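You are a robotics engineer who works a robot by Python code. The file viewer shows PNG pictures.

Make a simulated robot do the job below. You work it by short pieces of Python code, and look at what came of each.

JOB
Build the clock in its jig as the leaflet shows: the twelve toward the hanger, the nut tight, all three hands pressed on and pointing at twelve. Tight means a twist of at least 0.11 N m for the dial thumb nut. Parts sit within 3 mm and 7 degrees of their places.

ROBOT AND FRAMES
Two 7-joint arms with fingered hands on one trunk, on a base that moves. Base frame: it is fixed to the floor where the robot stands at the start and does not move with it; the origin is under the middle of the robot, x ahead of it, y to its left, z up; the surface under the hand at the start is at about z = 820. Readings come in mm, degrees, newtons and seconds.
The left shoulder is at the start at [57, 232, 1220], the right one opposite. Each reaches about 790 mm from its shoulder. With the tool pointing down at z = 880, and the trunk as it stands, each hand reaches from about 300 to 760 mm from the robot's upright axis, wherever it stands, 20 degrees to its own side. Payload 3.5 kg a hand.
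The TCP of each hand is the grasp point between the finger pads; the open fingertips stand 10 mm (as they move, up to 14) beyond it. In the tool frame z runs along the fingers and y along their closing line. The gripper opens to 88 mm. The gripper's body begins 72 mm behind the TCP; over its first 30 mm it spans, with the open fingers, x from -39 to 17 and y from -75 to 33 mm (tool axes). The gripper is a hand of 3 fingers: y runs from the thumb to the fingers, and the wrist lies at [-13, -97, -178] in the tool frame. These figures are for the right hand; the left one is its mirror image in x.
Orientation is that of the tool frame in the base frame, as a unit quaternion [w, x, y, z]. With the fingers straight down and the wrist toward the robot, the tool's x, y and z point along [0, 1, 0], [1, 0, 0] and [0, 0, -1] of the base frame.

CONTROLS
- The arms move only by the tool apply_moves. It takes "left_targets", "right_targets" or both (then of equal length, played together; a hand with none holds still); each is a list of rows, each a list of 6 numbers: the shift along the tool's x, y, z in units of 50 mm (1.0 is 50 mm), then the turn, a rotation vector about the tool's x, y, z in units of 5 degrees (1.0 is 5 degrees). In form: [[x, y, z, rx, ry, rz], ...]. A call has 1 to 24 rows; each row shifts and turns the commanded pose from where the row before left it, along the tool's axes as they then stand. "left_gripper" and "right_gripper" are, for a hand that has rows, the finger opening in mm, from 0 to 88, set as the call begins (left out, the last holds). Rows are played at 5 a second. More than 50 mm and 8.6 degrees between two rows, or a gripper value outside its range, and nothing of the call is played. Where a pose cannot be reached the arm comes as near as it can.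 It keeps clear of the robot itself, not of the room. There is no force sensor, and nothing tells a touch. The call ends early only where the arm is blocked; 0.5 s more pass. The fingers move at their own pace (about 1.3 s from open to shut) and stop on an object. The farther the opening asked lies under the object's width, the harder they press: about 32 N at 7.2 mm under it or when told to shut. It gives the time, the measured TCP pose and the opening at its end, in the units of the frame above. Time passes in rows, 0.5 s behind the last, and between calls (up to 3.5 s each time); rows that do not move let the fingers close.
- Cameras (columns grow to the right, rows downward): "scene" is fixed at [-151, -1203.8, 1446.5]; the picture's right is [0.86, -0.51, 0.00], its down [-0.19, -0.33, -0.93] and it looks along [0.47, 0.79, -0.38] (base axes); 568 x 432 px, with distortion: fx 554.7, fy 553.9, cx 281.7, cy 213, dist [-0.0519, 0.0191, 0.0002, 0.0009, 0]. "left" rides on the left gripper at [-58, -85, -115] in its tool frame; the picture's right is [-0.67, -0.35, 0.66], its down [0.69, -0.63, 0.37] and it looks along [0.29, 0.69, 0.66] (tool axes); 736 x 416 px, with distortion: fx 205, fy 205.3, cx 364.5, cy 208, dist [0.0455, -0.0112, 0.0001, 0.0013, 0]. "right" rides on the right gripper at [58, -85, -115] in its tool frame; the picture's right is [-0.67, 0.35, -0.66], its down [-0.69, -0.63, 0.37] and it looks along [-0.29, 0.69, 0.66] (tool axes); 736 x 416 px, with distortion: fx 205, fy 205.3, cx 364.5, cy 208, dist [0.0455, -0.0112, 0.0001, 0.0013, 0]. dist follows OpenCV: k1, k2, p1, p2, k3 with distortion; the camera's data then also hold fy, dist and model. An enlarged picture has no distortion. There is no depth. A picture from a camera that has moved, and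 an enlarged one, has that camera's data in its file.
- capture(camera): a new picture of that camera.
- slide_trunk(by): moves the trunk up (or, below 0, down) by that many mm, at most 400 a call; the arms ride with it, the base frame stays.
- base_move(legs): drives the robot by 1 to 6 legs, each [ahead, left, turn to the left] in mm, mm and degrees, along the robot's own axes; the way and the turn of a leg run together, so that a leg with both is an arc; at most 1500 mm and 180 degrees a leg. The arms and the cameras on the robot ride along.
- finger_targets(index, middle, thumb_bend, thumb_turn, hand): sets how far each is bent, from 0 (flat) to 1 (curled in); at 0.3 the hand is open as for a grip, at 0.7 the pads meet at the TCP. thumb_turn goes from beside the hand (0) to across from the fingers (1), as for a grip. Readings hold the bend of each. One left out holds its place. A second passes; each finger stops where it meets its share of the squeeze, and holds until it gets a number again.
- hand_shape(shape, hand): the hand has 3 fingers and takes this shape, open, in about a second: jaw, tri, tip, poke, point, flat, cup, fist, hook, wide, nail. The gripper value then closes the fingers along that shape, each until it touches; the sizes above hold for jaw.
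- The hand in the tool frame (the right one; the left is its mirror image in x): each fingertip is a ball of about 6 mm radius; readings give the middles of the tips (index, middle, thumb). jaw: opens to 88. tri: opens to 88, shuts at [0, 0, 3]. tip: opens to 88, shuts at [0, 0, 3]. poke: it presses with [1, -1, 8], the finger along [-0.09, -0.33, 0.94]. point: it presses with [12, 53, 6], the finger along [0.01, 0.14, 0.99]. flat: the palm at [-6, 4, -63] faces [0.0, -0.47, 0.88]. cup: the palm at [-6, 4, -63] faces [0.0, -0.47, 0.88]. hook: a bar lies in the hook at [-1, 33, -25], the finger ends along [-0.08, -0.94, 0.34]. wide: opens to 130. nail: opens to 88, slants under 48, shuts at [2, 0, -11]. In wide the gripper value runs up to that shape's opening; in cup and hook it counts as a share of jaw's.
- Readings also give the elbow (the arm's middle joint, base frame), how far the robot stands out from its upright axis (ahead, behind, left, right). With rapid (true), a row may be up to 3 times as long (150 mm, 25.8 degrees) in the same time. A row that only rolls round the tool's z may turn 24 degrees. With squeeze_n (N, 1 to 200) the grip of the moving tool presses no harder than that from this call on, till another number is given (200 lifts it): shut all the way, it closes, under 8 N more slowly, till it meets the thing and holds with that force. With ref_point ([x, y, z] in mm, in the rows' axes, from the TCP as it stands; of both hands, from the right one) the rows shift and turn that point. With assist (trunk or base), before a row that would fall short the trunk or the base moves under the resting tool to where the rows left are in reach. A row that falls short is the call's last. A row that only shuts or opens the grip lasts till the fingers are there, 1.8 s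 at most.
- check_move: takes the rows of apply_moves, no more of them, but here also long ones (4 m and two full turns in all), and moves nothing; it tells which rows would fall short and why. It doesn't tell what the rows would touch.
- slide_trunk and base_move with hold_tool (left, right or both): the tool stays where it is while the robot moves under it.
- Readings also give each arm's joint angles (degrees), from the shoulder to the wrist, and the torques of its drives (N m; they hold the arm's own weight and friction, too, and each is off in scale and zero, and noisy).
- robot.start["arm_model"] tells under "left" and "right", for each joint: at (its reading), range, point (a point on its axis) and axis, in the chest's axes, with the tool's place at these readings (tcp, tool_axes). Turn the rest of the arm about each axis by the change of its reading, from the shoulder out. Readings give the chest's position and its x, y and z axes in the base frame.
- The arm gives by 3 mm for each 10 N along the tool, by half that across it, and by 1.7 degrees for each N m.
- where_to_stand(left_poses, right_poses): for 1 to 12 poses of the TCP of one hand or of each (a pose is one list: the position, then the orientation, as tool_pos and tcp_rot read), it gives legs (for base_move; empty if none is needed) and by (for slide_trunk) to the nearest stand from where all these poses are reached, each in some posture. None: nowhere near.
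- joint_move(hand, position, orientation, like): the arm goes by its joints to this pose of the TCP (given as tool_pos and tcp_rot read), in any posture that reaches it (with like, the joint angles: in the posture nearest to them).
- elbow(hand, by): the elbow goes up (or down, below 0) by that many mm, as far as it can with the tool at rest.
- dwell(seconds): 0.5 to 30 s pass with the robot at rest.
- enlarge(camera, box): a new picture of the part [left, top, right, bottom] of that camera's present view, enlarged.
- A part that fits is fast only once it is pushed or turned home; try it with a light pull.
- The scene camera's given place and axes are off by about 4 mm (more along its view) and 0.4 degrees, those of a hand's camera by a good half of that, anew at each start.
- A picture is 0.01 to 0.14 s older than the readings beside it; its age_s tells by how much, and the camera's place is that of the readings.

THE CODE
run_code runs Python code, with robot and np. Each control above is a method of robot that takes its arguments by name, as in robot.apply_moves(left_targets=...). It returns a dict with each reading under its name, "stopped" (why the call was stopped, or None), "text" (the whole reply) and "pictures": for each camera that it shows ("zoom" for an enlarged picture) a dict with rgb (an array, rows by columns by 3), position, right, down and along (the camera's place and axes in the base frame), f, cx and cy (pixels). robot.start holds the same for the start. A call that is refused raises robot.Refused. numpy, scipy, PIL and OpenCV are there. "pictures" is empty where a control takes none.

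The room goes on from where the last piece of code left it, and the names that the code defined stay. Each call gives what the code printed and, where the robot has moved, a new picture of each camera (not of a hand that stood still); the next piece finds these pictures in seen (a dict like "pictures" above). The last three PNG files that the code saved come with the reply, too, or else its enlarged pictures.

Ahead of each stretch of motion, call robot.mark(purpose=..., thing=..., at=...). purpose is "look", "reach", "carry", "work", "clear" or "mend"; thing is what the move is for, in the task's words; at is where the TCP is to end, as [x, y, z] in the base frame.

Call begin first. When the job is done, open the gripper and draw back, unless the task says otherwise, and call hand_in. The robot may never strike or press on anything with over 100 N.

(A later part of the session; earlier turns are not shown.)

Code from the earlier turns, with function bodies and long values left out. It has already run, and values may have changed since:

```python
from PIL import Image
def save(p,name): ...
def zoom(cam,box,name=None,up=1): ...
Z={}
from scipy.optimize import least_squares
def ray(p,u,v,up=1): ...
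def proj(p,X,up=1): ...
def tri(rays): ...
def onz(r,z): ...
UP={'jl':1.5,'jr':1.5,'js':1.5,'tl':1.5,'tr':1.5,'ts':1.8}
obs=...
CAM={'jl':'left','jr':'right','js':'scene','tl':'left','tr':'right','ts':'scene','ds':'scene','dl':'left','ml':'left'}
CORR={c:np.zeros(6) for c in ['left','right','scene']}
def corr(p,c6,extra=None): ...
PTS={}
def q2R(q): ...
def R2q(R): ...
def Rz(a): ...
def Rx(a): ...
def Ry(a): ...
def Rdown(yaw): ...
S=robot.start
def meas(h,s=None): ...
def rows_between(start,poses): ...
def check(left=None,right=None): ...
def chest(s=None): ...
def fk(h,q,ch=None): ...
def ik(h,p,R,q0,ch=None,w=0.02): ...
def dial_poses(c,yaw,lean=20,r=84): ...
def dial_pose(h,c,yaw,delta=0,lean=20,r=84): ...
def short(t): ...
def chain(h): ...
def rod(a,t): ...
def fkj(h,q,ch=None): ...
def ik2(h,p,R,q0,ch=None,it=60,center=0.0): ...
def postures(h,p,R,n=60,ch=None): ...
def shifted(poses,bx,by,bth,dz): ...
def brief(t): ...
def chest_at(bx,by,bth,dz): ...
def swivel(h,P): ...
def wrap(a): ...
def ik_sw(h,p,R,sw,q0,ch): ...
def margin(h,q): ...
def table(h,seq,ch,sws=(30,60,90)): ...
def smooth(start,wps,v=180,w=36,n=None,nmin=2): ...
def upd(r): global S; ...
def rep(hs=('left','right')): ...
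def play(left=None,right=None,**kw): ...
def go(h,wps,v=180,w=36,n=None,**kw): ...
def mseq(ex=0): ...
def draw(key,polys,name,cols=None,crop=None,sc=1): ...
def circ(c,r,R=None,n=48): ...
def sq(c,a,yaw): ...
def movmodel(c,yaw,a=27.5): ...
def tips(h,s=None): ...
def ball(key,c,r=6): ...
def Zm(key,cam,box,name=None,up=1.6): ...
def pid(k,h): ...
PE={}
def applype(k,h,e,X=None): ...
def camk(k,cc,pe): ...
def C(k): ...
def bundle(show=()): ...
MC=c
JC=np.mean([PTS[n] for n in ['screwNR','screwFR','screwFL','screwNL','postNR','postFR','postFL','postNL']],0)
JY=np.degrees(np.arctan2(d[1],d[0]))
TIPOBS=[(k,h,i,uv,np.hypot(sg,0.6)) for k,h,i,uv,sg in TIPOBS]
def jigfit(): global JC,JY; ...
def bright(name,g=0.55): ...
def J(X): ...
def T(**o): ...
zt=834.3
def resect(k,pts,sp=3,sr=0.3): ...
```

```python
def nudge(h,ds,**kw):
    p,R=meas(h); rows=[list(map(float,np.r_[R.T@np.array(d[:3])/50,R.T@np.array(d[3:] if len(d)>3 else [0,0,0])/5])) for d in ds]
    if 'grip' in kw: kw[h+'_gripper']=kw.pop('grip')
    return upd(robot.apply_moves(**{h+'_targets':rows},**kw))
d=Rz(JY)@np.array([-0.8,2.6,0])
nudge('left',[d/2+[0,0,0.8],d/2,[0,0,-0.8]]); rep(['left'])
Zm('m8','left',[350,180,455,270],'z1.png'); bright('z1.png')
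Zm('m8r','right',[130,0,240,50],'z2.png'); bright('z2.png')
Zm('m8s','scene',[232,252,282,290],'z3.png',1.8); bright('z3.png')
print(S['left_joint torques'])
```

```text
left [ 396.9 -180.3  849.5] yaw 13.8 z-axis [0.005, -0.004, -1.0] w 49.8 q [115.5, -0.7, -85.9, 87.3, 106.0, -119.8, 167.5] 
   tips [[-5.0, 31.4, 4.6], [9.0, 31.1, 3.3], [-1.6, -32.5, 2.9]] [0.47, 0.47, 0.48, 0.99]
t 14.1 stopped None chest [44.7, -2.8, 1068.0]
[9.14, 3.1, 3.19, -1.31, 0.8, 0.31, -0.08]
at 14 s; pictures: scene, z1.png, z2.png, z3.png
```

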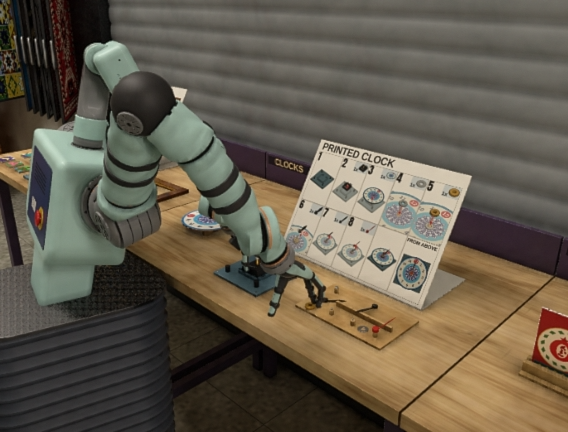

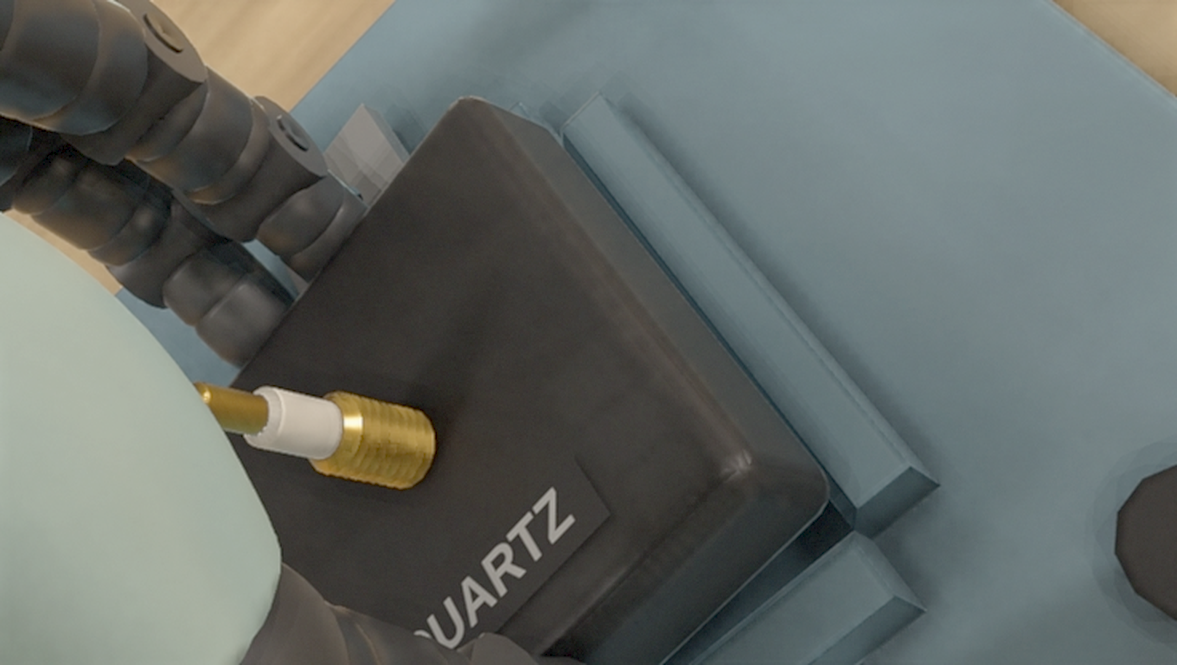

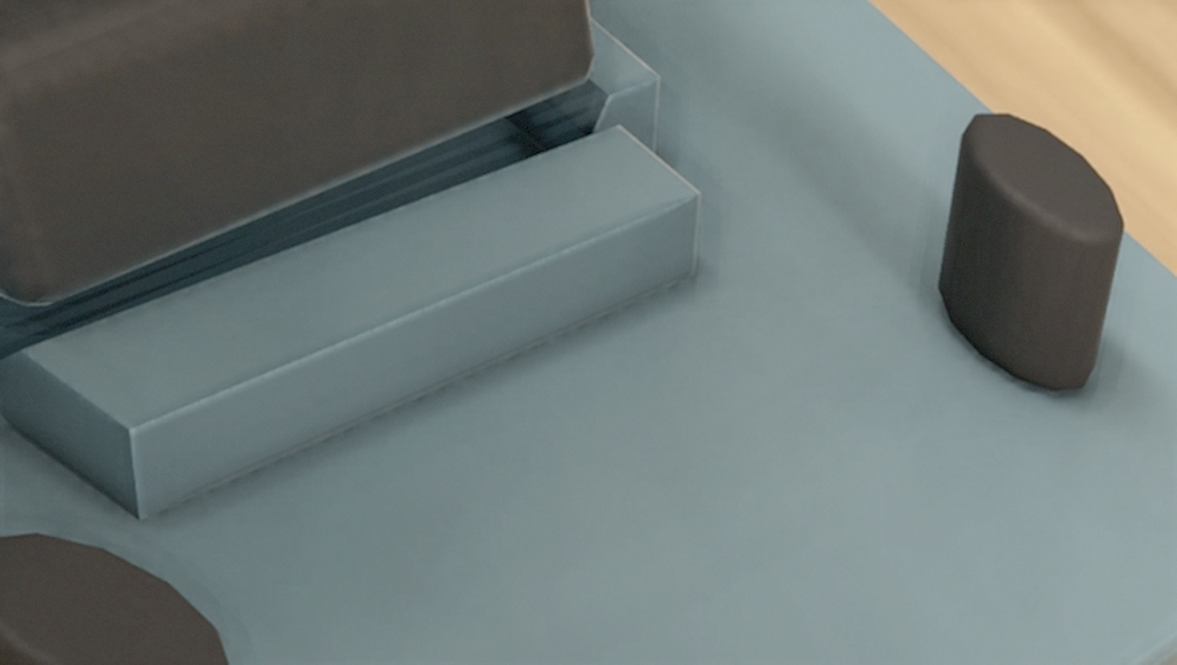

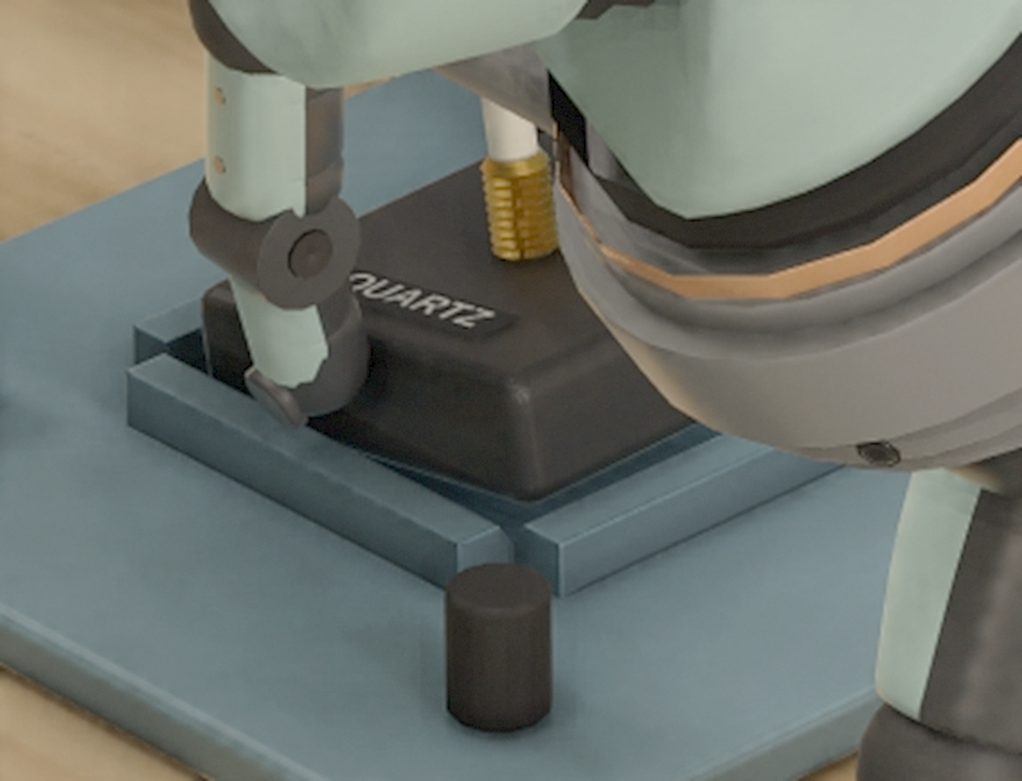

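```python
print([ (n,J(T(**o)[0])) for n,o in {'w1':dict(m7=(908,484),m7r=(141,434),m7s=(558,543))}.items()])
W={'rno':T(m7=(908,484),m7r=(141,434),m7s=(558,543))[0],'rnb':T(m7=(934,498),m7r=(149,524),m7s=(561,595))[0],'nro':T(m7=(890,614),m7s=(458,543))[0],'rfo':T(m7=(594,105),m7r=(706,199))[0]}
resect('m8',[('m8',W['rno'],(914,470)),('m8',W['rnb'],(940,484)),('m8',W['nro'],(896,599)),('m8',W['rfo'],(599,93))],sr=0.1)
resect('m8r',[('m8r',W['rno'],(133,429)),('m8r',W['rnb'],(141,518)),('m8r',W['rfo'],(699,193))],sr=0.1)
for n,o in {'NRbottom':dict(m8=(826,497),m8r=(38,302),m8s=(529,499)),'shaft base':dict(m8=(409,452),m8s=(521,251)),'shaft step':dict(m8=(335,435),m8s=(513,160)),'Z':dict(m8=(554,512),m8s=(477,317)),'FRbottom':dict(m8=(556,136),m8r=(592,72))}.items():
    X,e=T(**o); print(n,J(X),e)
for z in (836,838,840): print('hanger corner',J(onz(ray(C('m8'),366,104,1.6),z)),J(onz(ray(C('m8'),404,163,1.6),z)))
print('gap ends (top outer/inner)')
for k,uvs in {'jl':[(388,198),(411,206),(354,248),(368,254)],'jr':[(623,222),(611,226),(694,284),(707,274)]}.items():
    print(k,[J(onz(ray(C(k),*uv,1.5),834.6)) for uv in uvs])
print('hanger size',[ (Rz(50)@(onz(ray(C('m2'),*uv,1.6),823.3)-MC)) for uv in [(305,268),(382,161)]])
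```

```text
[('w1', array([-28.31, -36.24, 835.2 ]))]
m8 pose err [ 1.19  1.14  1.17 -0.    0.    0.07] res [-0.42 -2.32  0.53  1.32  0.75  0.18 -1.16  1.1 ]
m8r pose err [-0.28 -0.08  0.93 -0.   -0.04  0.01] res [-2.48  1.19  2.49 -0.97  0.09 -0.3 ]
NRbottom [-25.88 -29.11 836.9 ] [0.31 0.48 0.17]
shaft base [ -0.14  -0.03 848.01] [0.31 0.31]
shaft step [ -0.91   0.74 859.42] [0.06 0.06]
Z [-17.02 -10.79 849.57] [0.02 0.02]
FRbottom [ 24.53 -30.36 840.38] [0.45 0.45]
hanger corner [ 54.91 -12.41 836.  ] [ 42.29 -12.42 836.  ]
hanger corner [ 52.69 -13.05 838.  ] [ 40.27 -13.06 838.  ]
hanger corner [ 50.47 -13.68 840.  ] [ 38.24 -13.69 840.  ]
gap ends (top outer/inner)
jl [array([ 36.08, -12.77, 834.6 ]), array([ 28.58, -13.  , 834.6 ]), array([ 34.19,  11.38, 834.6 ]), array([ 29.36,  11.41, 834.6 ])]
jr [array([ 36.05,  12.42, 834.6 ]), array([ 31.87,  13.04, 834.6 ]), array([ 29.88, -12.9 , 834.6 ]), array([ 36.7 , -12.52, 834.6 ])]
hanger size [array([ 51.18,   9.68, -13.2 ]), array([ 50.94, -11.3 , -13.2 ])]
at 14 s; pictures: none, as the robot has not moved
```

```python
d=Rz(JY)@np.array([0.2,1.9,0])
nudge('left',[np.r_[d/2+[0,0,2.0],0,0,0.5],np.r_[d/2+[0,0,0.5],0,0,0.5],[0,0,-1.5],[0,0,-1.5],[0,0,-0.5]]); rep(['left'])
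Zm('m9','left',[350,180,455,270],'z1.png'); bright('z1.png')
Zm('m9r','right',[130,0,240,50],'z2.png'); bright('z2.png')
Zm('m9s','scene',[232,252,282,290],'z3.png',1.8); bright('z3.png')
print(S['left_joint torques'])
```

```text
left [ 396.7 -178.6  844.3] yaw 14.5 z-axis [-0.002, 0.001, -1.0] w 50.0 q [115.5, -0.7, -86.4, 87.2, 106.7, -119.7, 168.0] 
   tips [[-5.0, 31.4, 4.6], [8.8, 32.4, 2.9], [-1.6, -32.5, 2.9]] [0.47, 0.47, 0.48, 0.99]
t 15.2 stopped None chest [46.6, -3.1, 1066.0]
[10.69, 5.0, 4.45, -0.76, 0.12, -0.38, 0.06]
at 15 s; pictures: scene, left, z1.png, z2.png, z3.png
```

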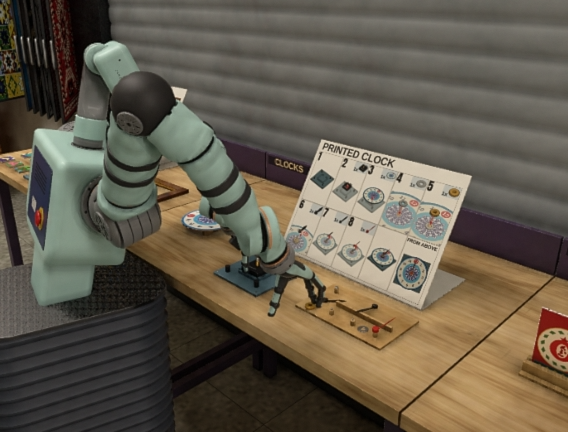

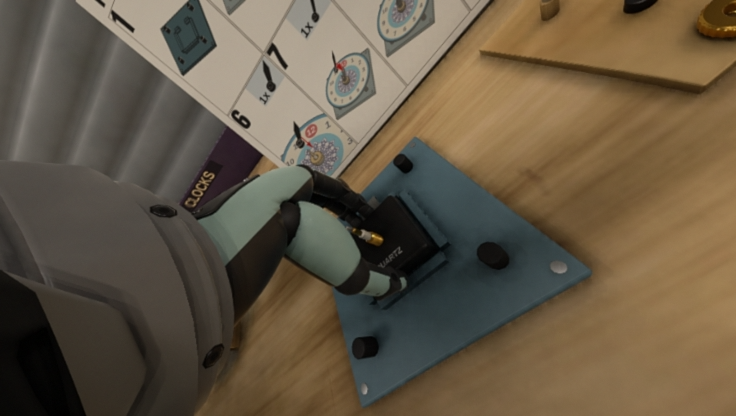

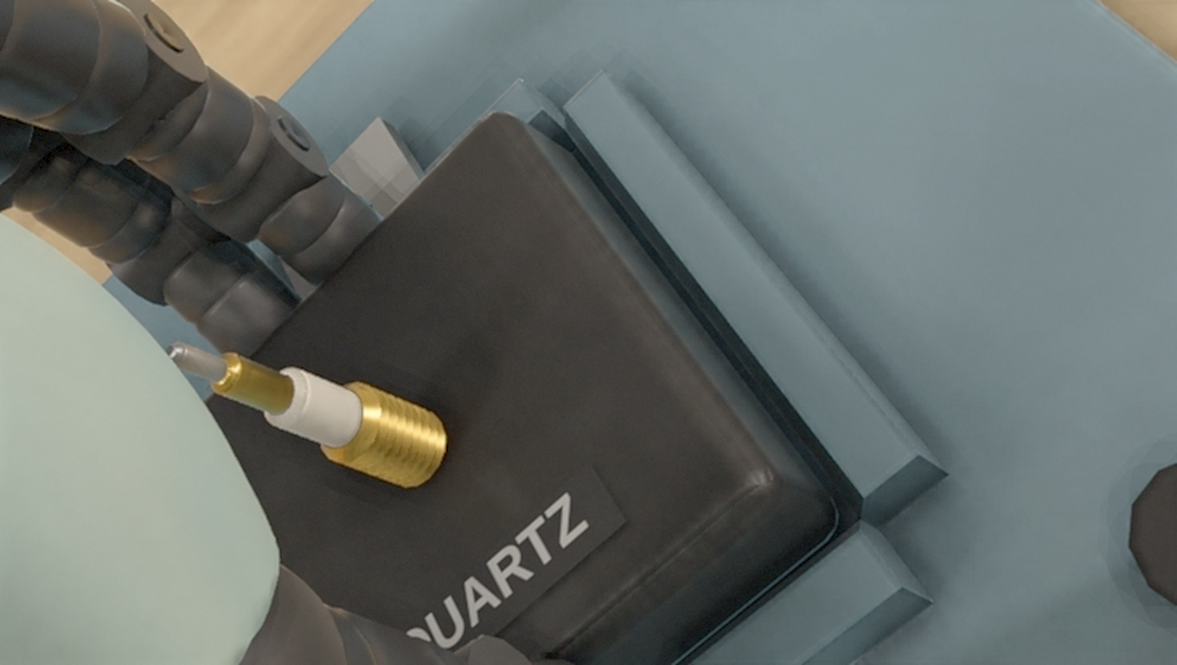

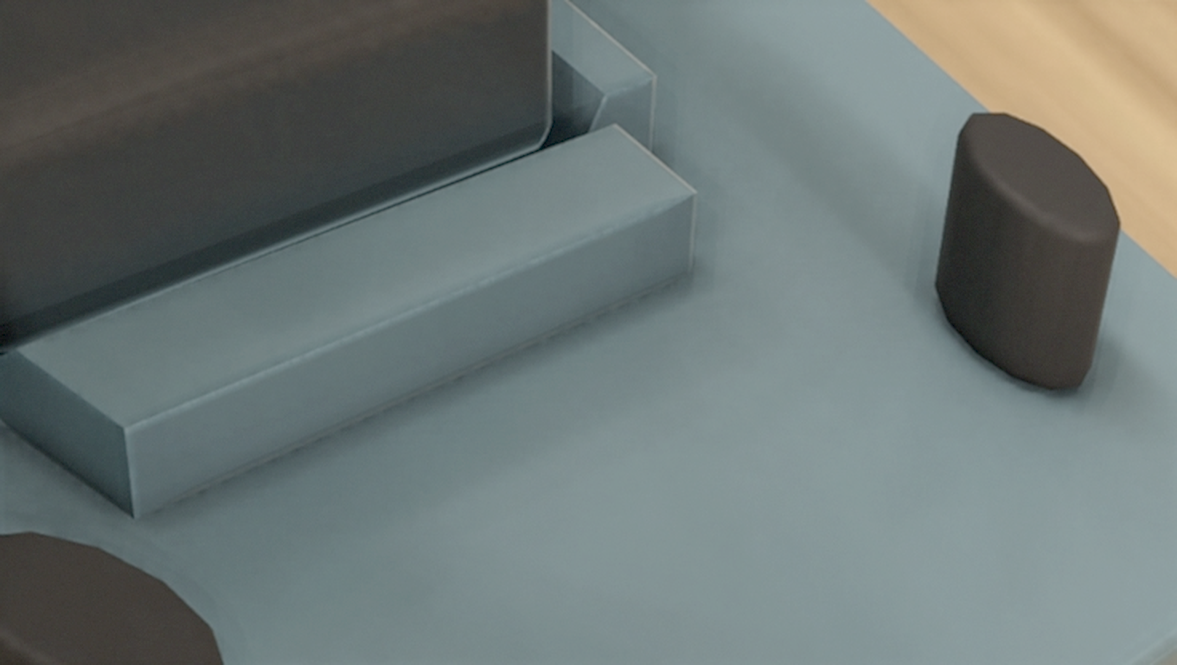

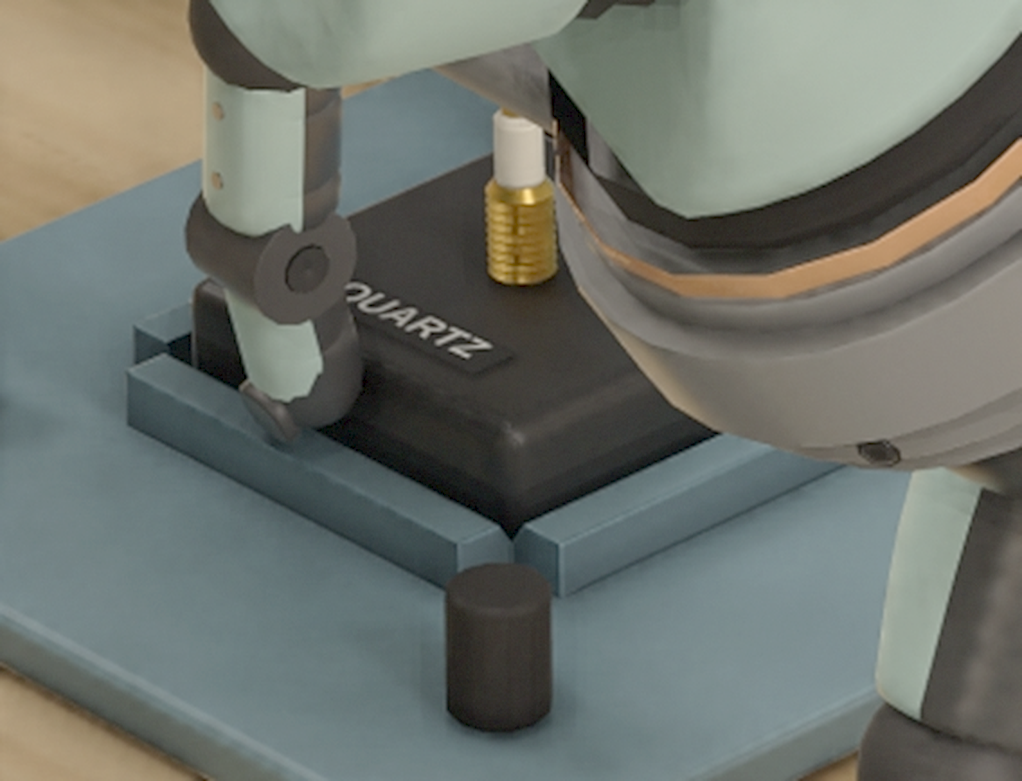

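```python
p,R=meas('left')
robot.mark(purpose='clear',thing='clock movement',at=[p[0],p[1],1010])
nudge('left',[[0,0,0],[0,0,0],[0,0,4],[0,0,14],[0,0,20],[0,0,12]],grip=68,squeeze_n=200); rep(['left'])
Zm('m10','left',[380,130,560,300],'z1.png'); bright('z1.png',0.7)
upd(robot.slide_trunk(by=130)); rep()
Zm('m11','left',[400,130,620,310],'z2.png'); Zm('m11r','right',[40,40,240,200],'z3.png')
print(S['chest axes'],S['trunk travel left (down, up)'])
```

```text
left [ 398.5 -177.4  895.3] yaw 14.5 z-axis [-0.002, 0.001, -1.0] w 69.9 q [121.3, 2.1, -82.5, 88.4, 113.7, -122.6, 167.7] 
   tips [[-4.5, 40.1, 4.0], [8.8, 40.7, 2.5], [0.6, -41.2, 2.9]] [0.39, 0.39, 0.38, 0.98]
t 17.8 stopped None chest [46.9, -2.7, 1065.6]
left [ 398.  -178.8 1023.5] yaw 14.7 z-axis [0.002, -0.004, -1.0] w 69.8 q [108.7, 0.0, -82.7, 80.7, 105.5, -117.0, 156.9] 
   tips [[-4.5, 40.1, 4.0], [8.8, 40.7, 2.5], [0.6, -41.2, 2.9]] [0.39, 0.39, 0.38, 0.98]
right [ 343.2 -433.  1009.6] yaw 0.1 z-axis [-0.061, 0.007, -0.998] w 87.8 q [1.2, 140.3, -34.7, 130.4, 60.4, -5.7, 72.3] 
   tips [[5.2, 49.0, 2.6], [-8.9, 50.2, 3.2], [-1.3, -49.5, 0.5]] [0.3, 0.3, 0.3, 0.97]
t 19.9 stopped None chest [-2.6, -3.4, 1203.1]
[[0.9963, 0.0002, -0.0855], [0.0, 1.0, 0.0026], [0.0855, -0.0026, 0.9963]] [-281.0, 174.0]
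at 20 s; pictures: scene, right, left, z1.png, z2.png, z3.png
```

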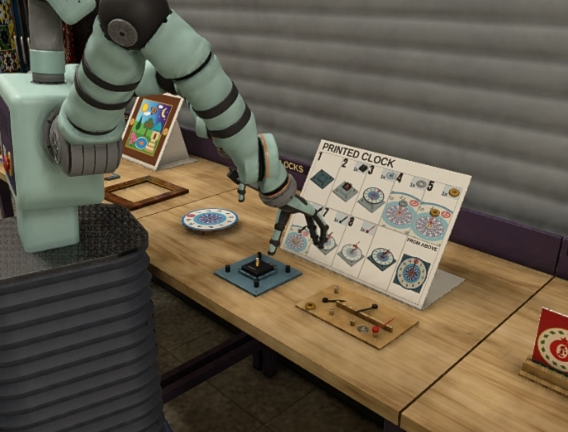

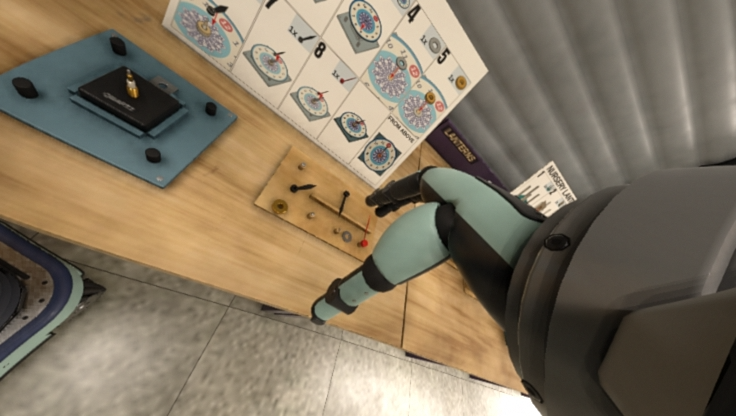

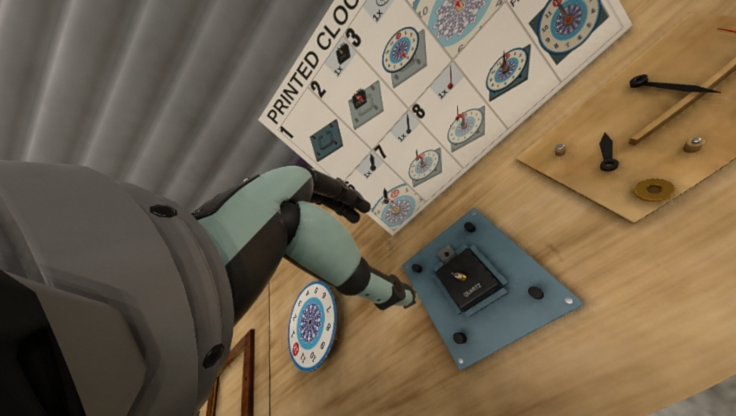

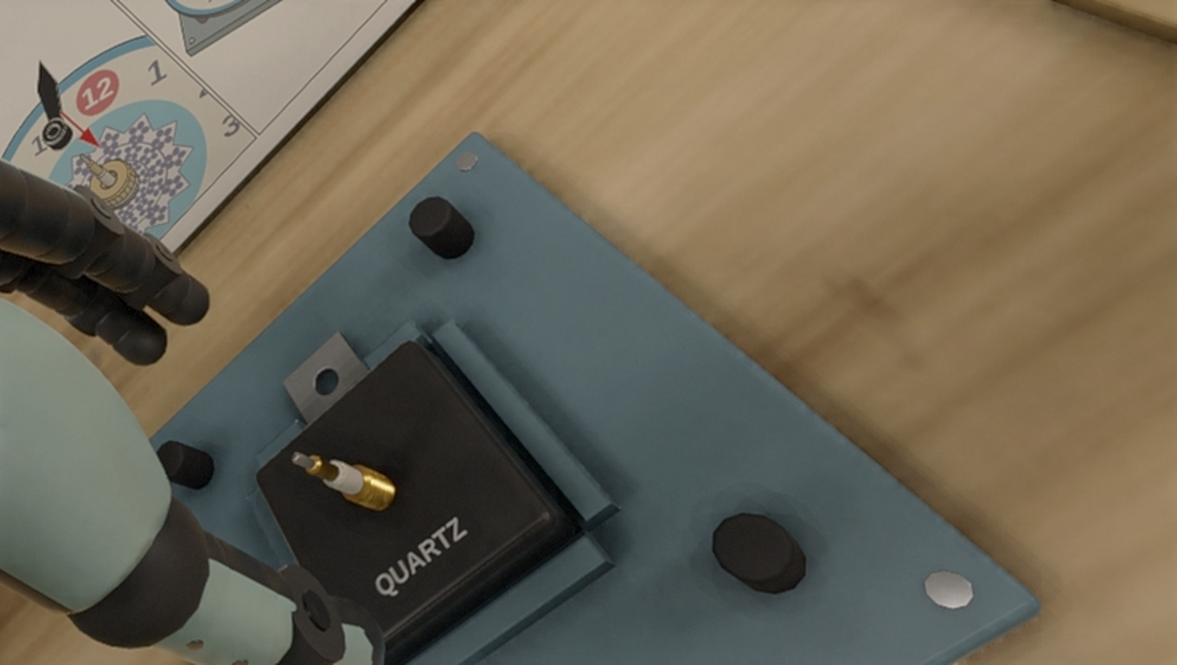

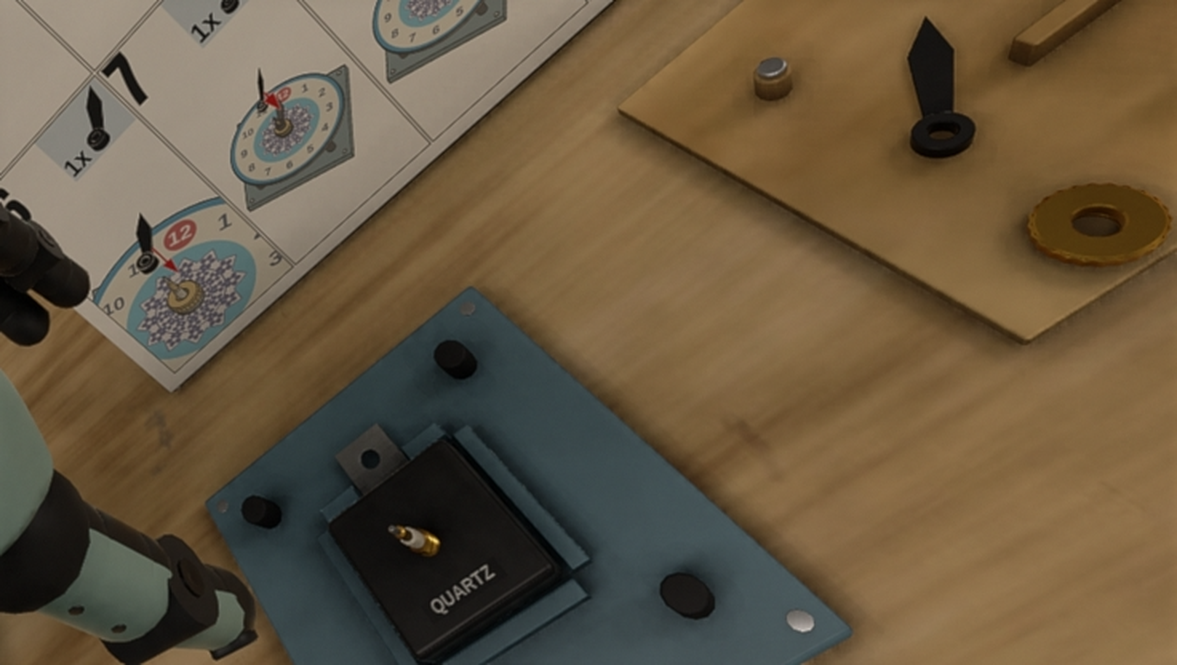

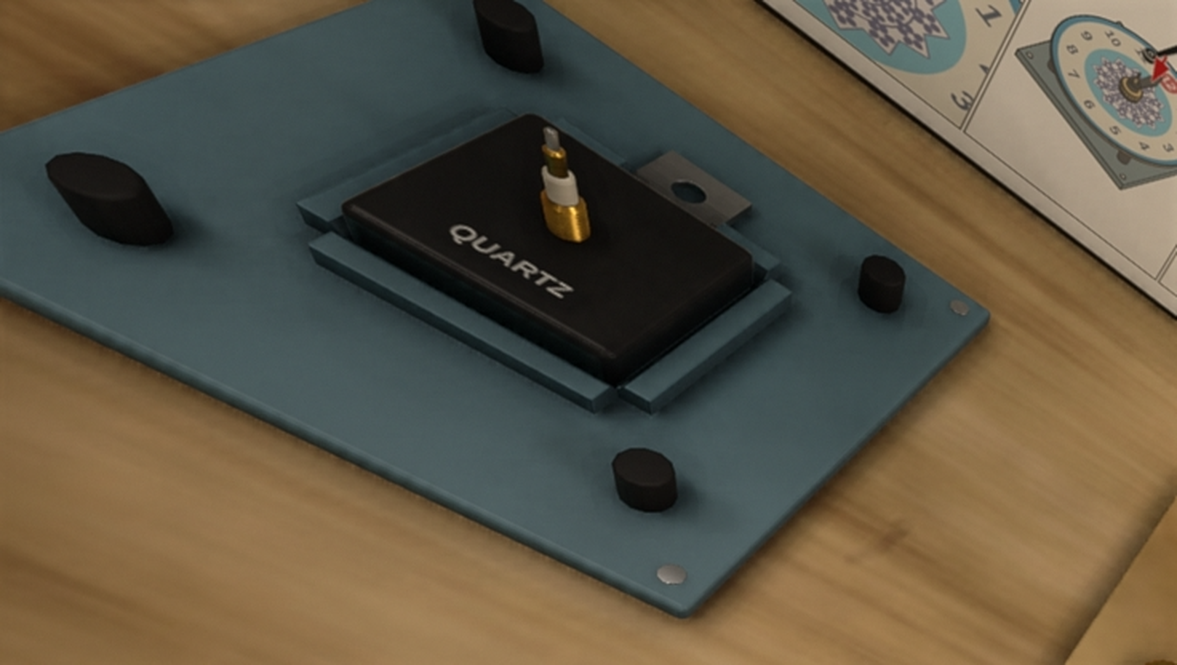

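```python
Zm('sh_s','scene',[238,243,280,275],'z1.png',1.8)
Zm('d2l','left',[275,272,350,380],'z2.png')
Zm('d2s','scene',[163,185,258,257],'z3.png',1.8)
```

```text
at 20 s; pictures: z1.png, z2.png, z3.png
```

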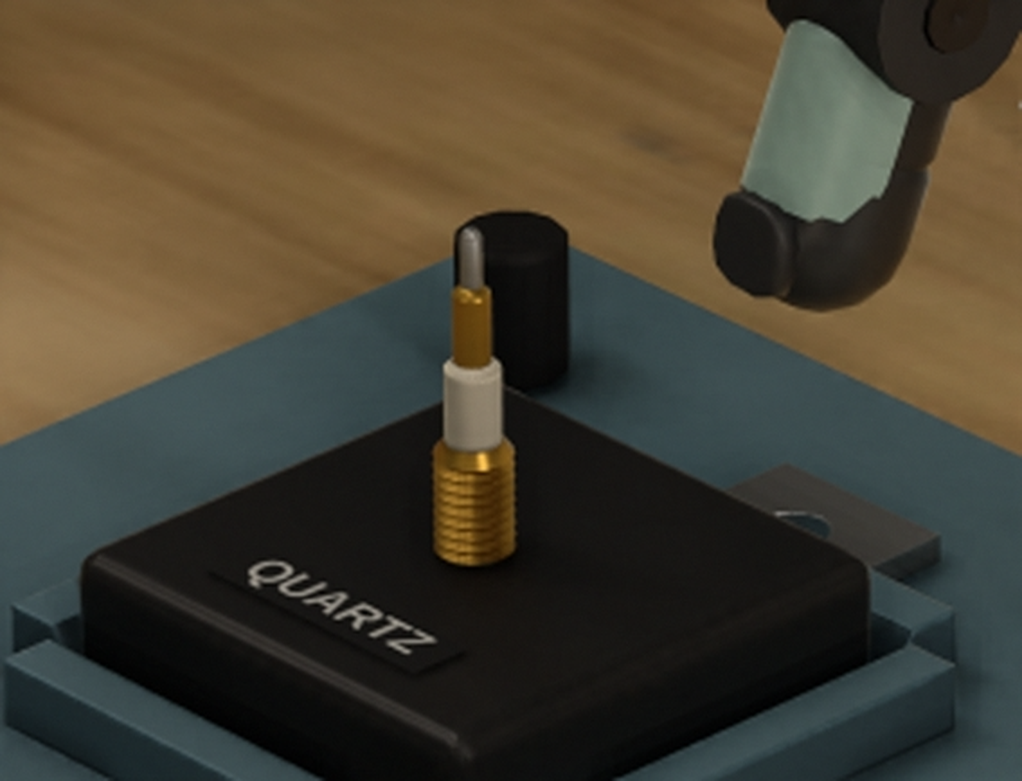

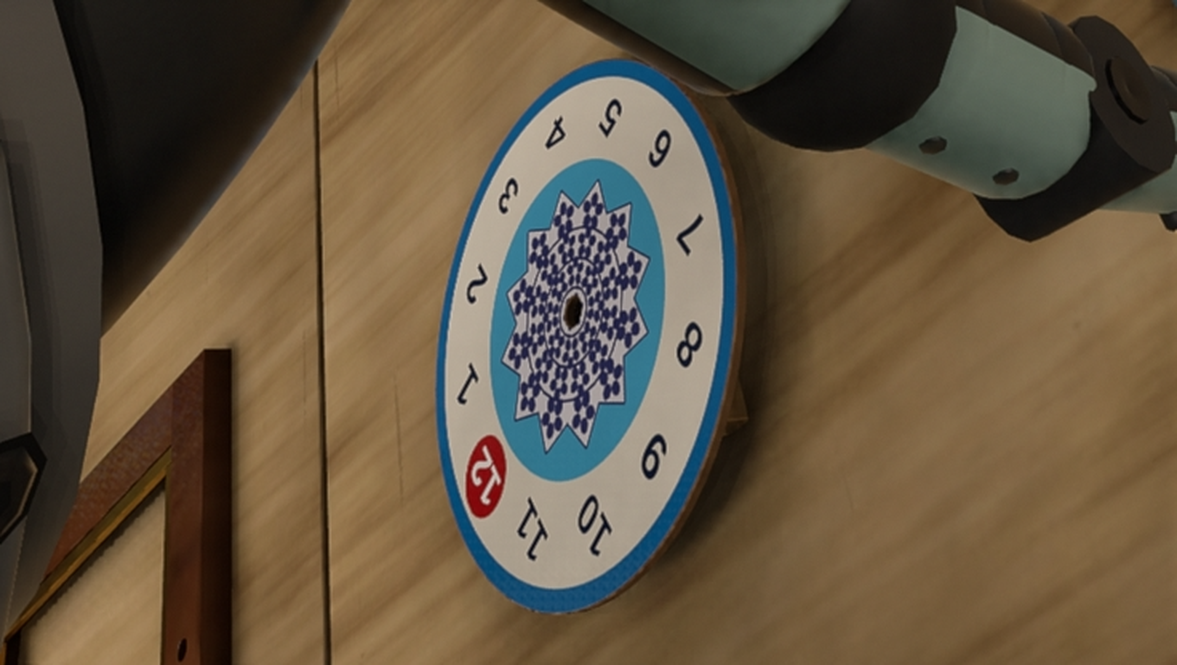

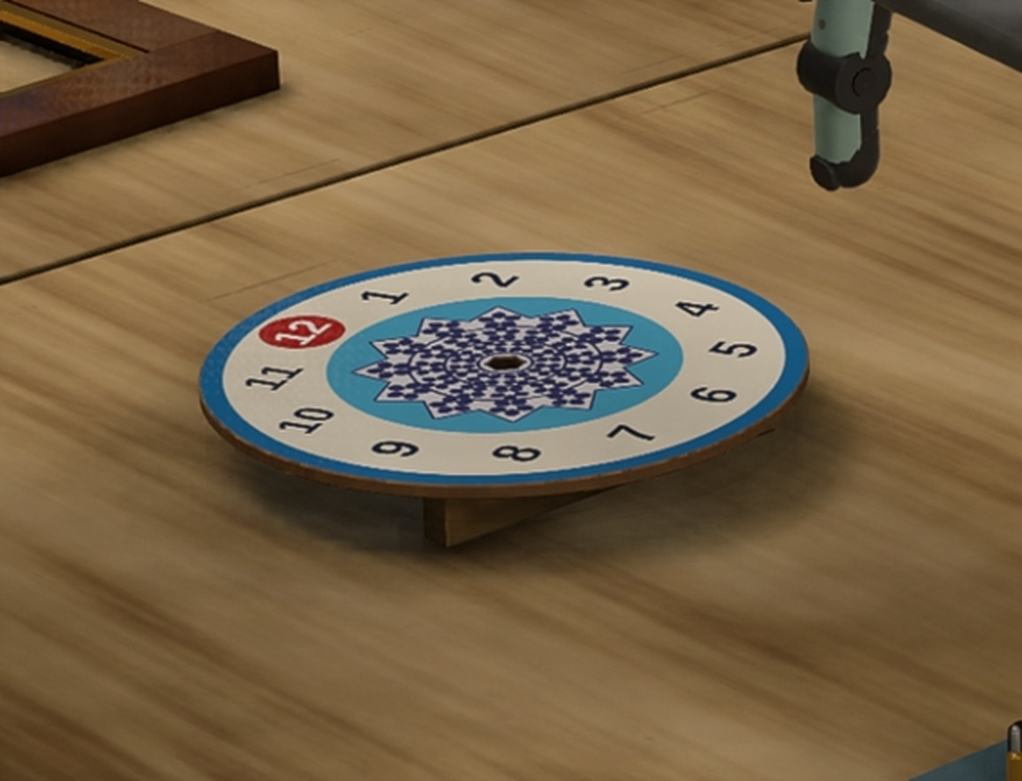

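```python
for n,uv in {'dialc':(573,312),'dial12':(486,476),'dial8':(689,345),'dial9':(654,456),'dial6':(659,148),'dial2':(477,284)}.items(): obs[n]['d2l']=uv
obs['screwFR'].update({'m10':(466,161),'m11':(468,309),'m11r':(959,307)}); obs['screwNR'].update({'m10':(948,589),'m11':(800,621),'m11r':(671,574)}); obs['screwFL']['m11']=(223,507)
obs['postNR'].update({'m10':(752,547),'m11':(686,594),'m11r':(644,467)}); obs['postFR'].update({'m10':(431,219),'m11':(451,354),'m11r':(883,270)})
obs['postFL'].update({'sh_s':(512,232)})
obs['pin']={'m10':(297,456),'m11':(391,528),'m11r':(550,130),'sh_s':(471,229)}
obs['sbase']={'m10':(381,493),'m11':(430,547),'m11r':(572,226),'sh_s':(475,545)}
obs['Qj']={'m10':(386,585),'m11':(438,607),'m11r':(462,233),'sh_s':(269,575)}
obs['Zj']={'m10':(456,531),'m11':(487,574),'m11r':(558,290),'sh_s':(418,642)}
obs['peg1']['m11']=(773,67); obs['nut']['m11']=(1099,220); obs['hourhub']['m11']=(945,128); obs['hourtip']['m11']=(926,16)
TIPOBS+=[('d2s','left',2,(851,163),.9),('sh_s','right',2,(832,232),.9)]
bundle(['screwNR','screwFR','postNR','pin','sbase','Qj','Zj','dialc','dial12','dial6','nut','hourhub']); jigfit()
d=PTS['dial12']-PTS['dial6']; DY=np.degrees(np.arctan2(d[1],d[0])); print('dial 12 dir',DY)
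d=PTS['Zj']-PTS['Qj']; print('mov dir',np.degrees(np.arctan2(d[1],d[0]))+90)
# shaft steps in scene view
sb=PTS['sbase']
for z in range(0,36,1): 
    if z in (0,10,11,12,19,20,26,27,28,32,33,34): print(z,proj(C('sh_s'),sb+[0,0,z],1.8))
print('px/mm',C('sh_s')['f']*1.8/((sb-C('sh_s')['position'])@C('sh_s')['along']))
```

```text
screwFR [ 479.83 -229.93  828.74] [0.26 0.15 0.29 0.1  0.31 0.15 0.34 0.27 0.25]
screwNR [ 350.13 -262.23  828.74] [0.34 0.24 0.11 0.08 0.14 0.13 0.21 0.12 0.06 0.2 ]
postNR [ 362.32 -241.89  843.8 ] [0.32 0.27 0.26 0.11 0.09 0.21 0.1  0.08 0.17 0.2 ]
nut [ 418.86 -373.58  833.54] [0.3  0.25 0.26 0.36 0.14]
hourhub [ 460.12 -368.86  832.8 ] [0.19 0.75 0.14 0.28 0.44]
dialc [420.8  142.43 843.06] [0.16 0.12 0.07]
dial12 [382.97 188.97 843.04] [0.07 0.04 0.04]
dial6 [458.83  95.5  843.06] [0.15 0.09 0.23]
pin [ 398.61 -181.14  878.57] [0.26 0.31 0.18 0.18]
sbase [ 398.28 -181.64  845.24] [0.23 0.72 0.98 0.25]
Qj [ 379.2  -175.24  844.11] [0.1  0.1  0.1  0.06]
Zj [ 384.18 -194.81  844.37] [0.2  0.31 0.3  0.77]
{'left': array([-2.19,  2.56, -2.29, -0.04, -0.07, -0.09]), 'right': array([-0.43,  1.24, -1.88,  0.06, -0.04, -0.25]), 'scene': array([ 2.57,  0.15,  4.88,  0.26,  0.08, -0.21])} cost 54.73615137574521 n 220
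   ('left', 398.0, -178.8, 1023.5) [-0.01 -0.19 -0.23  0.    0.    0.02]
   ('left', 398.5, -177.4, 895.3) [ 0.93  0.72  0.74  0.02 -0.02 -0.02]
   ('left', 398.6, -181.0, 863.9) [ 0.04 -0.45 -0.23 -0.02  0.01  0.02]
   ('left', 406.3, -10.5, 1153.8) [ 0.09 -0.13  0.09 -0.01 -0.03 -0.  ]
   ('left', 669.6, 102.4, 882.7) [-0.32  0.03 -0.39  0.01  0.01 -0.02]
   ('right', 335.9, -431.3, 1023.8) [-0.27 -0.59  0.35 -0.09  0.02 -0.06]
   ('right', 343.2, -433.0, 1009.6) [ 0.09  0.23 -0.05  0.03 -0.05 -0.01]
   ('right', 343.3, -430.3, 882.2) [-0.18  0.16  0.06  0.02 -0.01  0.04]
   ('right', 343.6, -430.4, 882.2) [-0.19  0.24 -0.21  0.02 -0.02  0.03]
jig [ 398.78 -181.37  836.26] 14.00622562669595
dial 12 dir 129.06312654769016
mov dir 14.266405362987186
0 [475.27 544.39]
10 [473.97 451.4 ]
11 [473.84 442.08]
12 [473.71 432.74]
19 [472.79 367.25]
20 [472.66 357.87]
26 [471.87 301.49]
27 [471.73 292.08]
28 [471.6  282.66]
32 [471.07 244.92]
33 [470.94 235.47]
34 [470.81 226.01]
px/mm 10.399057442891726
at 20 s; pictures: none, as the robot has not moved
```

```python
DC=np.array([420.8,142.3,841.4]); SH=np.array([398.6,-181.2])
path=[([*DC[:2],841.4],0),([*DC[:2],890],0),([430,60,890],-29),([428,-20,890],-58),([416,-100,890],-86),([*SH,890],-115),([*SH,846],-115)]
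np.set_printoptions(precision=0)
def table(h,seq,ch,sws=(30,60,90),brs='-'):
    for br,qs in (('+',[50,30,-70,100,100,80,-60]),('-',[50,30,-70,100,20,-80,100])):
        if br not in brs: continue
        for sw in sws:
            q=np.array(qs,float); s=''
            for i,(p,R) in enumerate(seq):
                q,e,P=ik_sw(h,np.array(p,float),R,sw,q,ch)
                if i==0: q=wrap(q); q1=q.copy()
                s+=' %4d/%d'%margin(h,q) if e<1 else '   --- '
            print(h,br,sw,s,q1,q,'elbow',P[3])
for y0,lean in ((50,12),(58,12),(65,12),(58,20)):
    print(y0,lean)
    for h in ('left','right'):
        table(h,[dial_pose(h,c,y0+a,0,lean) for c,a in path],chest(),sws=(20,45,70) if h=='left' else (20,45,70,150))
np.set_printoptions(precision=2)
```

```text
50 12
left - 20    14/4    7/4   14/4   27/4   28/2   16/2   15/2 [   2.   20.  -31.  130.   25. -128.  128.] [ 51.  -7. -28.  58.  66. -80.   1.] elbow [ 260.  150. 1007.]
left - 45    13/7    0/7   13/4   26/4   43/2   27/2   25/2 [  16.   37.  -46.  130.   46. -137.  158.] [ 58.   2. -48.  58.  80. -67.   5.] elbow [ 292.  181. 1032.]
left - 70    -5/7    3/7  -47/7  -87/7 -125/7 -174/7 -181/7 [  36.   50.  -68.  131.   61. -136. -178.] [  68.    9.  -68.   59.   93.  -53. -354.] elbow [ 321.  197. 1074.]
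right - 20    22/2   22/2   32/2   19/4    8/4   ---   -45/6 [ 42.  -1. -28.  73.  58. -81.  17.] [   2.   21.  -35.  133.   92. -209.  213.] elbow [  44. -335.  913.]
right - 45    33/2   35/2   36/4   18/4    7/4   ---   -39/7 [ 51.  11. -47.  74.  68. -68.  25.] [  16.   38.  -50.  134.   85. -180.  211.] elbow [ 119. -407.  960.]
right - 70    42/2   44/2   36/4   17/4    3/7   ---   -82/7 [ 63.  19. -67.  74.  75. -52.  32.] [  38.   50.  -72.  134.  121. -196.  255.] elbow [ 206. -435. 1033.]
right - 150    12/3   14/3   10/3  -11/7  -38/7  -61/7  -64/7 [ 105.   10. -134.   73.   74.    5.   67.] [ 106.   24. -143.  133.   75.  -86.  237.] elbow [ 356. -236. 1264.]
58 12
left - 20    15/4   -5/6   13/4   24/4   29/2   18/2   17/2 [   6.   19.  -36.  128.   31. -142.  147.] [ 46.  -5. -30.  67.  60. -80.  12.] elbow [247. 165. 988.]
left - 45    -4/7   ---   -64/6  -92/6 -110/6 -121/6 -128/6 [  20.   36.  -51.  129.   62. -156. -177.] [  55.    5.  -49.   68.  214. -293. -198.] elbow [ 285.  202. 1018.]
left - 70    13/6  -15/6  -70/6 -102/6 -124/6 -138/6 -144/6 [  41.   47.  -72.  130.   77. -150. -156.] [  66.   13.  -69.   68.  234. -308. -184.] elbow [ 319.  220. 1066.]
right - 20    20/2   21/2   31/2   21/4    8/4    3/4    9/4 [ 47.  -2. -26.  65.  64. -81.   6.] [  -2.   22.  -30.  135.   26. -134.  136.] elbow [  24. -340.  914.]
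right - 45    31/2   33/2   41/4   21/4    8/4   ---     2/7 [ 54.   8. -46.  65.  76. -68.  11.] [  11.   40.  -44.  135.   52. -147.  170.] elbow [  95. -417.  960.]
right - 70    38/2   41/2   40/4   20/4    7/4  -37/7  -23/7 [ 65.  16. -67.  66.  87. -52.  14.] [  32.   53.  -67.  136.   68. -145.  195.] elbow [ 178. -454. 1033.]
right - 150    12/3   14/3   10/3   -3/7  -30/7  -56/7  -59/7 [ 103.    8. -135.   65.   29.   14.  102.] [ 104.   30. -145.  135.   67.  -90.  232.] elbow [ 355. -268. 1260.]
65 12
left - 20     4/7   ---   -57/6  -81/6  -96/6 -107/6 -116/6 [   9.   18.  -39.  126.   43. -157.  168.] [  43.   -4.  -32.   74.  189. -280.  156.] elbow [235. 177. 974.]
left - 45    ---    ---    13/4    9/5  -14/5  -40/5  -42/5 [  23.   34.  -54.  127.   92.  175. -140.] [  52.    8.  -50.   74.  207.   68. -186.] elbow [ 278.  217. 1008.]
left - 70    -1/6   ---   -12/7  -59/7  -98/7 -144/7 -148/7 [  45.   43.  -75.  128.   96. -166. -132.] [  64.   15.  -70.   75.   71.  -53. -321.] elbow [ 317.  235. 1061.]
right - 20    18/2   19/2   31/2   24/4   10/4    2/4    8/4 [ 51.  -4. -25.  57.  69. -81.  -4.] [  -5.   21.  -25.  135.   22. -122.  120.] elbow [   9. -340.  915.]
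right - 45    28/2   30/2   46/4   23/4    9/4    1/4    7/4 [ 58.   5. -45.  57.  83. -69.  -0.] [   7.   41.  -39.  136.   41. -132.  149.] elbow [  73. -424.  961.]
right - 70    35/2   38/2   45/4   23/4    8/4  -10/7   -2/7 [ 67.  12. -66.  57.  98. -54.  -0.] [  26.   56.  -61.  137.   55. -132.  174.] elbow [ 152. -468. 1033.]
right - 150    12/3   14/3   10/3    2/7  -21/7  -50/7  -53/7 [ 101.    6. -135.   57.   17.   25.  104.] [ 102.   35. -146.  136.   58.  -91.  225.] elbow [ 350. -299. 1258.]
58 20
left - 20    13/4    6/4   11/4   23/4   30/2   18/2   18/2 [   1.   21.  -36.  131.   19. -126.  142.] [ 48.  -5. -28.  62.  69. -79.   9.] elbow [255. 166. 995.]
left - 45    -2/7  -16/7   10/4   22/4   42/4   30/2   28/2 [  16.   38.  -51.  132.   43. -139.  174.] [ 56.   5. -47.  62.  82. -66.  14.] elbow [ 288.  201. 1022.]
left - 70    11/4    4/4  -34/7  -75/7 -115/7 -166/7 -173/7 [  38.   49.  -74.  132.   61. -141. -159.] [  66.   12.  -68.   63.   94.  -50. -346.] elbow [ 319.  218. 1066.]
right - 20    20/2   21/2   33/2   21/4    7/4    0/4    7/4 [ 49.  -2. -24.  58.  73. -81.   3.] [  -8.   23.  -29.  137.   16. -118.  131.] elbow [  -6. -348.  920.]
right - 45    30/2   33/2   43/4   20/4    6/4    0/4    6/4 [ 56.   8. -44.  59.  87. -68.   6.] [   6.   42.  -44.  137.   35. -130.  162.] elbow [  66. -428.  963.]
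right - 70    37/2   41/2   42/4   20/4    5/4  -25/7  -17/7 [ 65.  15. -66.  59. 101. -53.   5.] [  27.   56.  -67.  138.   51. -134.  190.] elbow [ 155. -466. 1032.]
right - 150    11/3   13/3    9/3   -4/5   -7/5  -19/5  -16/5 [ 100.    8. -135.   59.   26.   26.  102.] [ 100.   31. -146.  137.  180.   99.    3.] elbow [ 355. -278. 1241.]
at 20 s; pictures: none, as the robot has not moved
```

```python
cp0,cR0=chest()
def score(h,seq,ch,sws=(25,45,65)):
    best=[]
    for sw in sws:
        q=np.array([50,30,-70,100,20,-80,100.]); ms=[]
        for i,(p,R) in enumerate(seq):
            q,e,P=ik_sw(h,np.array(p,float),R,sw,q,ch)
            if i==0: q=wrap(q)
            ms.append(min(margin(h,q)[0],q[3]-20) if e<1 else -99)
        best.append(int(min(ms)))
    return best
pth=[path[i] for i in (0,1,3,4,5,6)]
for bx,by,dz in [(-50,0,0),(-70,0,0),(-60,-25,0),(-60,25,0),(-50,0,40),(-30,0,60),(-90,0,0)]:
    ch=(cp0+[bx,by,dz],cR0)
    print((bx,by,dz),[(y0,lean,[score(h,[dial_pose(h,c,y0+a,0,lean) for c,a in pth],ch) for h in ('left','right')]) for y0,lean in ((52,15),(60,15))])
```

```text
(-50, 0, 0) [(52, 15, [[11, 10, -5], [5, -30, -36]]), (60, 15, [[7, -19, -180], [10, 9, -7]])]
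(-70, 0, 0) [(52, 15, [[-99, -99, -99], [9, -14, -27]]), (60, 15, [[12, -9, -189], [-99, -99, -99]])]
(-60, -25, 0) [(52, 15, [[14, 14, 4], [-2, -99, -47]]), (60, 15, [[15, -2, -183], [-99, -357, -99]])]
(-60, 25, 0) [(52, 15, [[-99, -99, -99], [12, -3, -19]]), (60, 15, [[3, -137, -189], [11, 10, 3]])]
(-50, 0, 40) [(52, 15, [[-99, -99, -99], [16, -3, -22]]), (60, 15, [[15, -2, -191], [-99, -99, -99]])]
(-30, 0, 60) [(52, 15, [[0, 1, -1], [16, -3, -23]]), (60, 15, [[16, -2, -187], [6, 6, -1]])]
(-90, 0, 0) [(52, 15, [[-99, -99, -99], [0, -7, -21]]), (60, 15, [[-8, -8, -209], [-208, -99, -223]])]
at 20 s; pictures: none, as the robot has not moved
```

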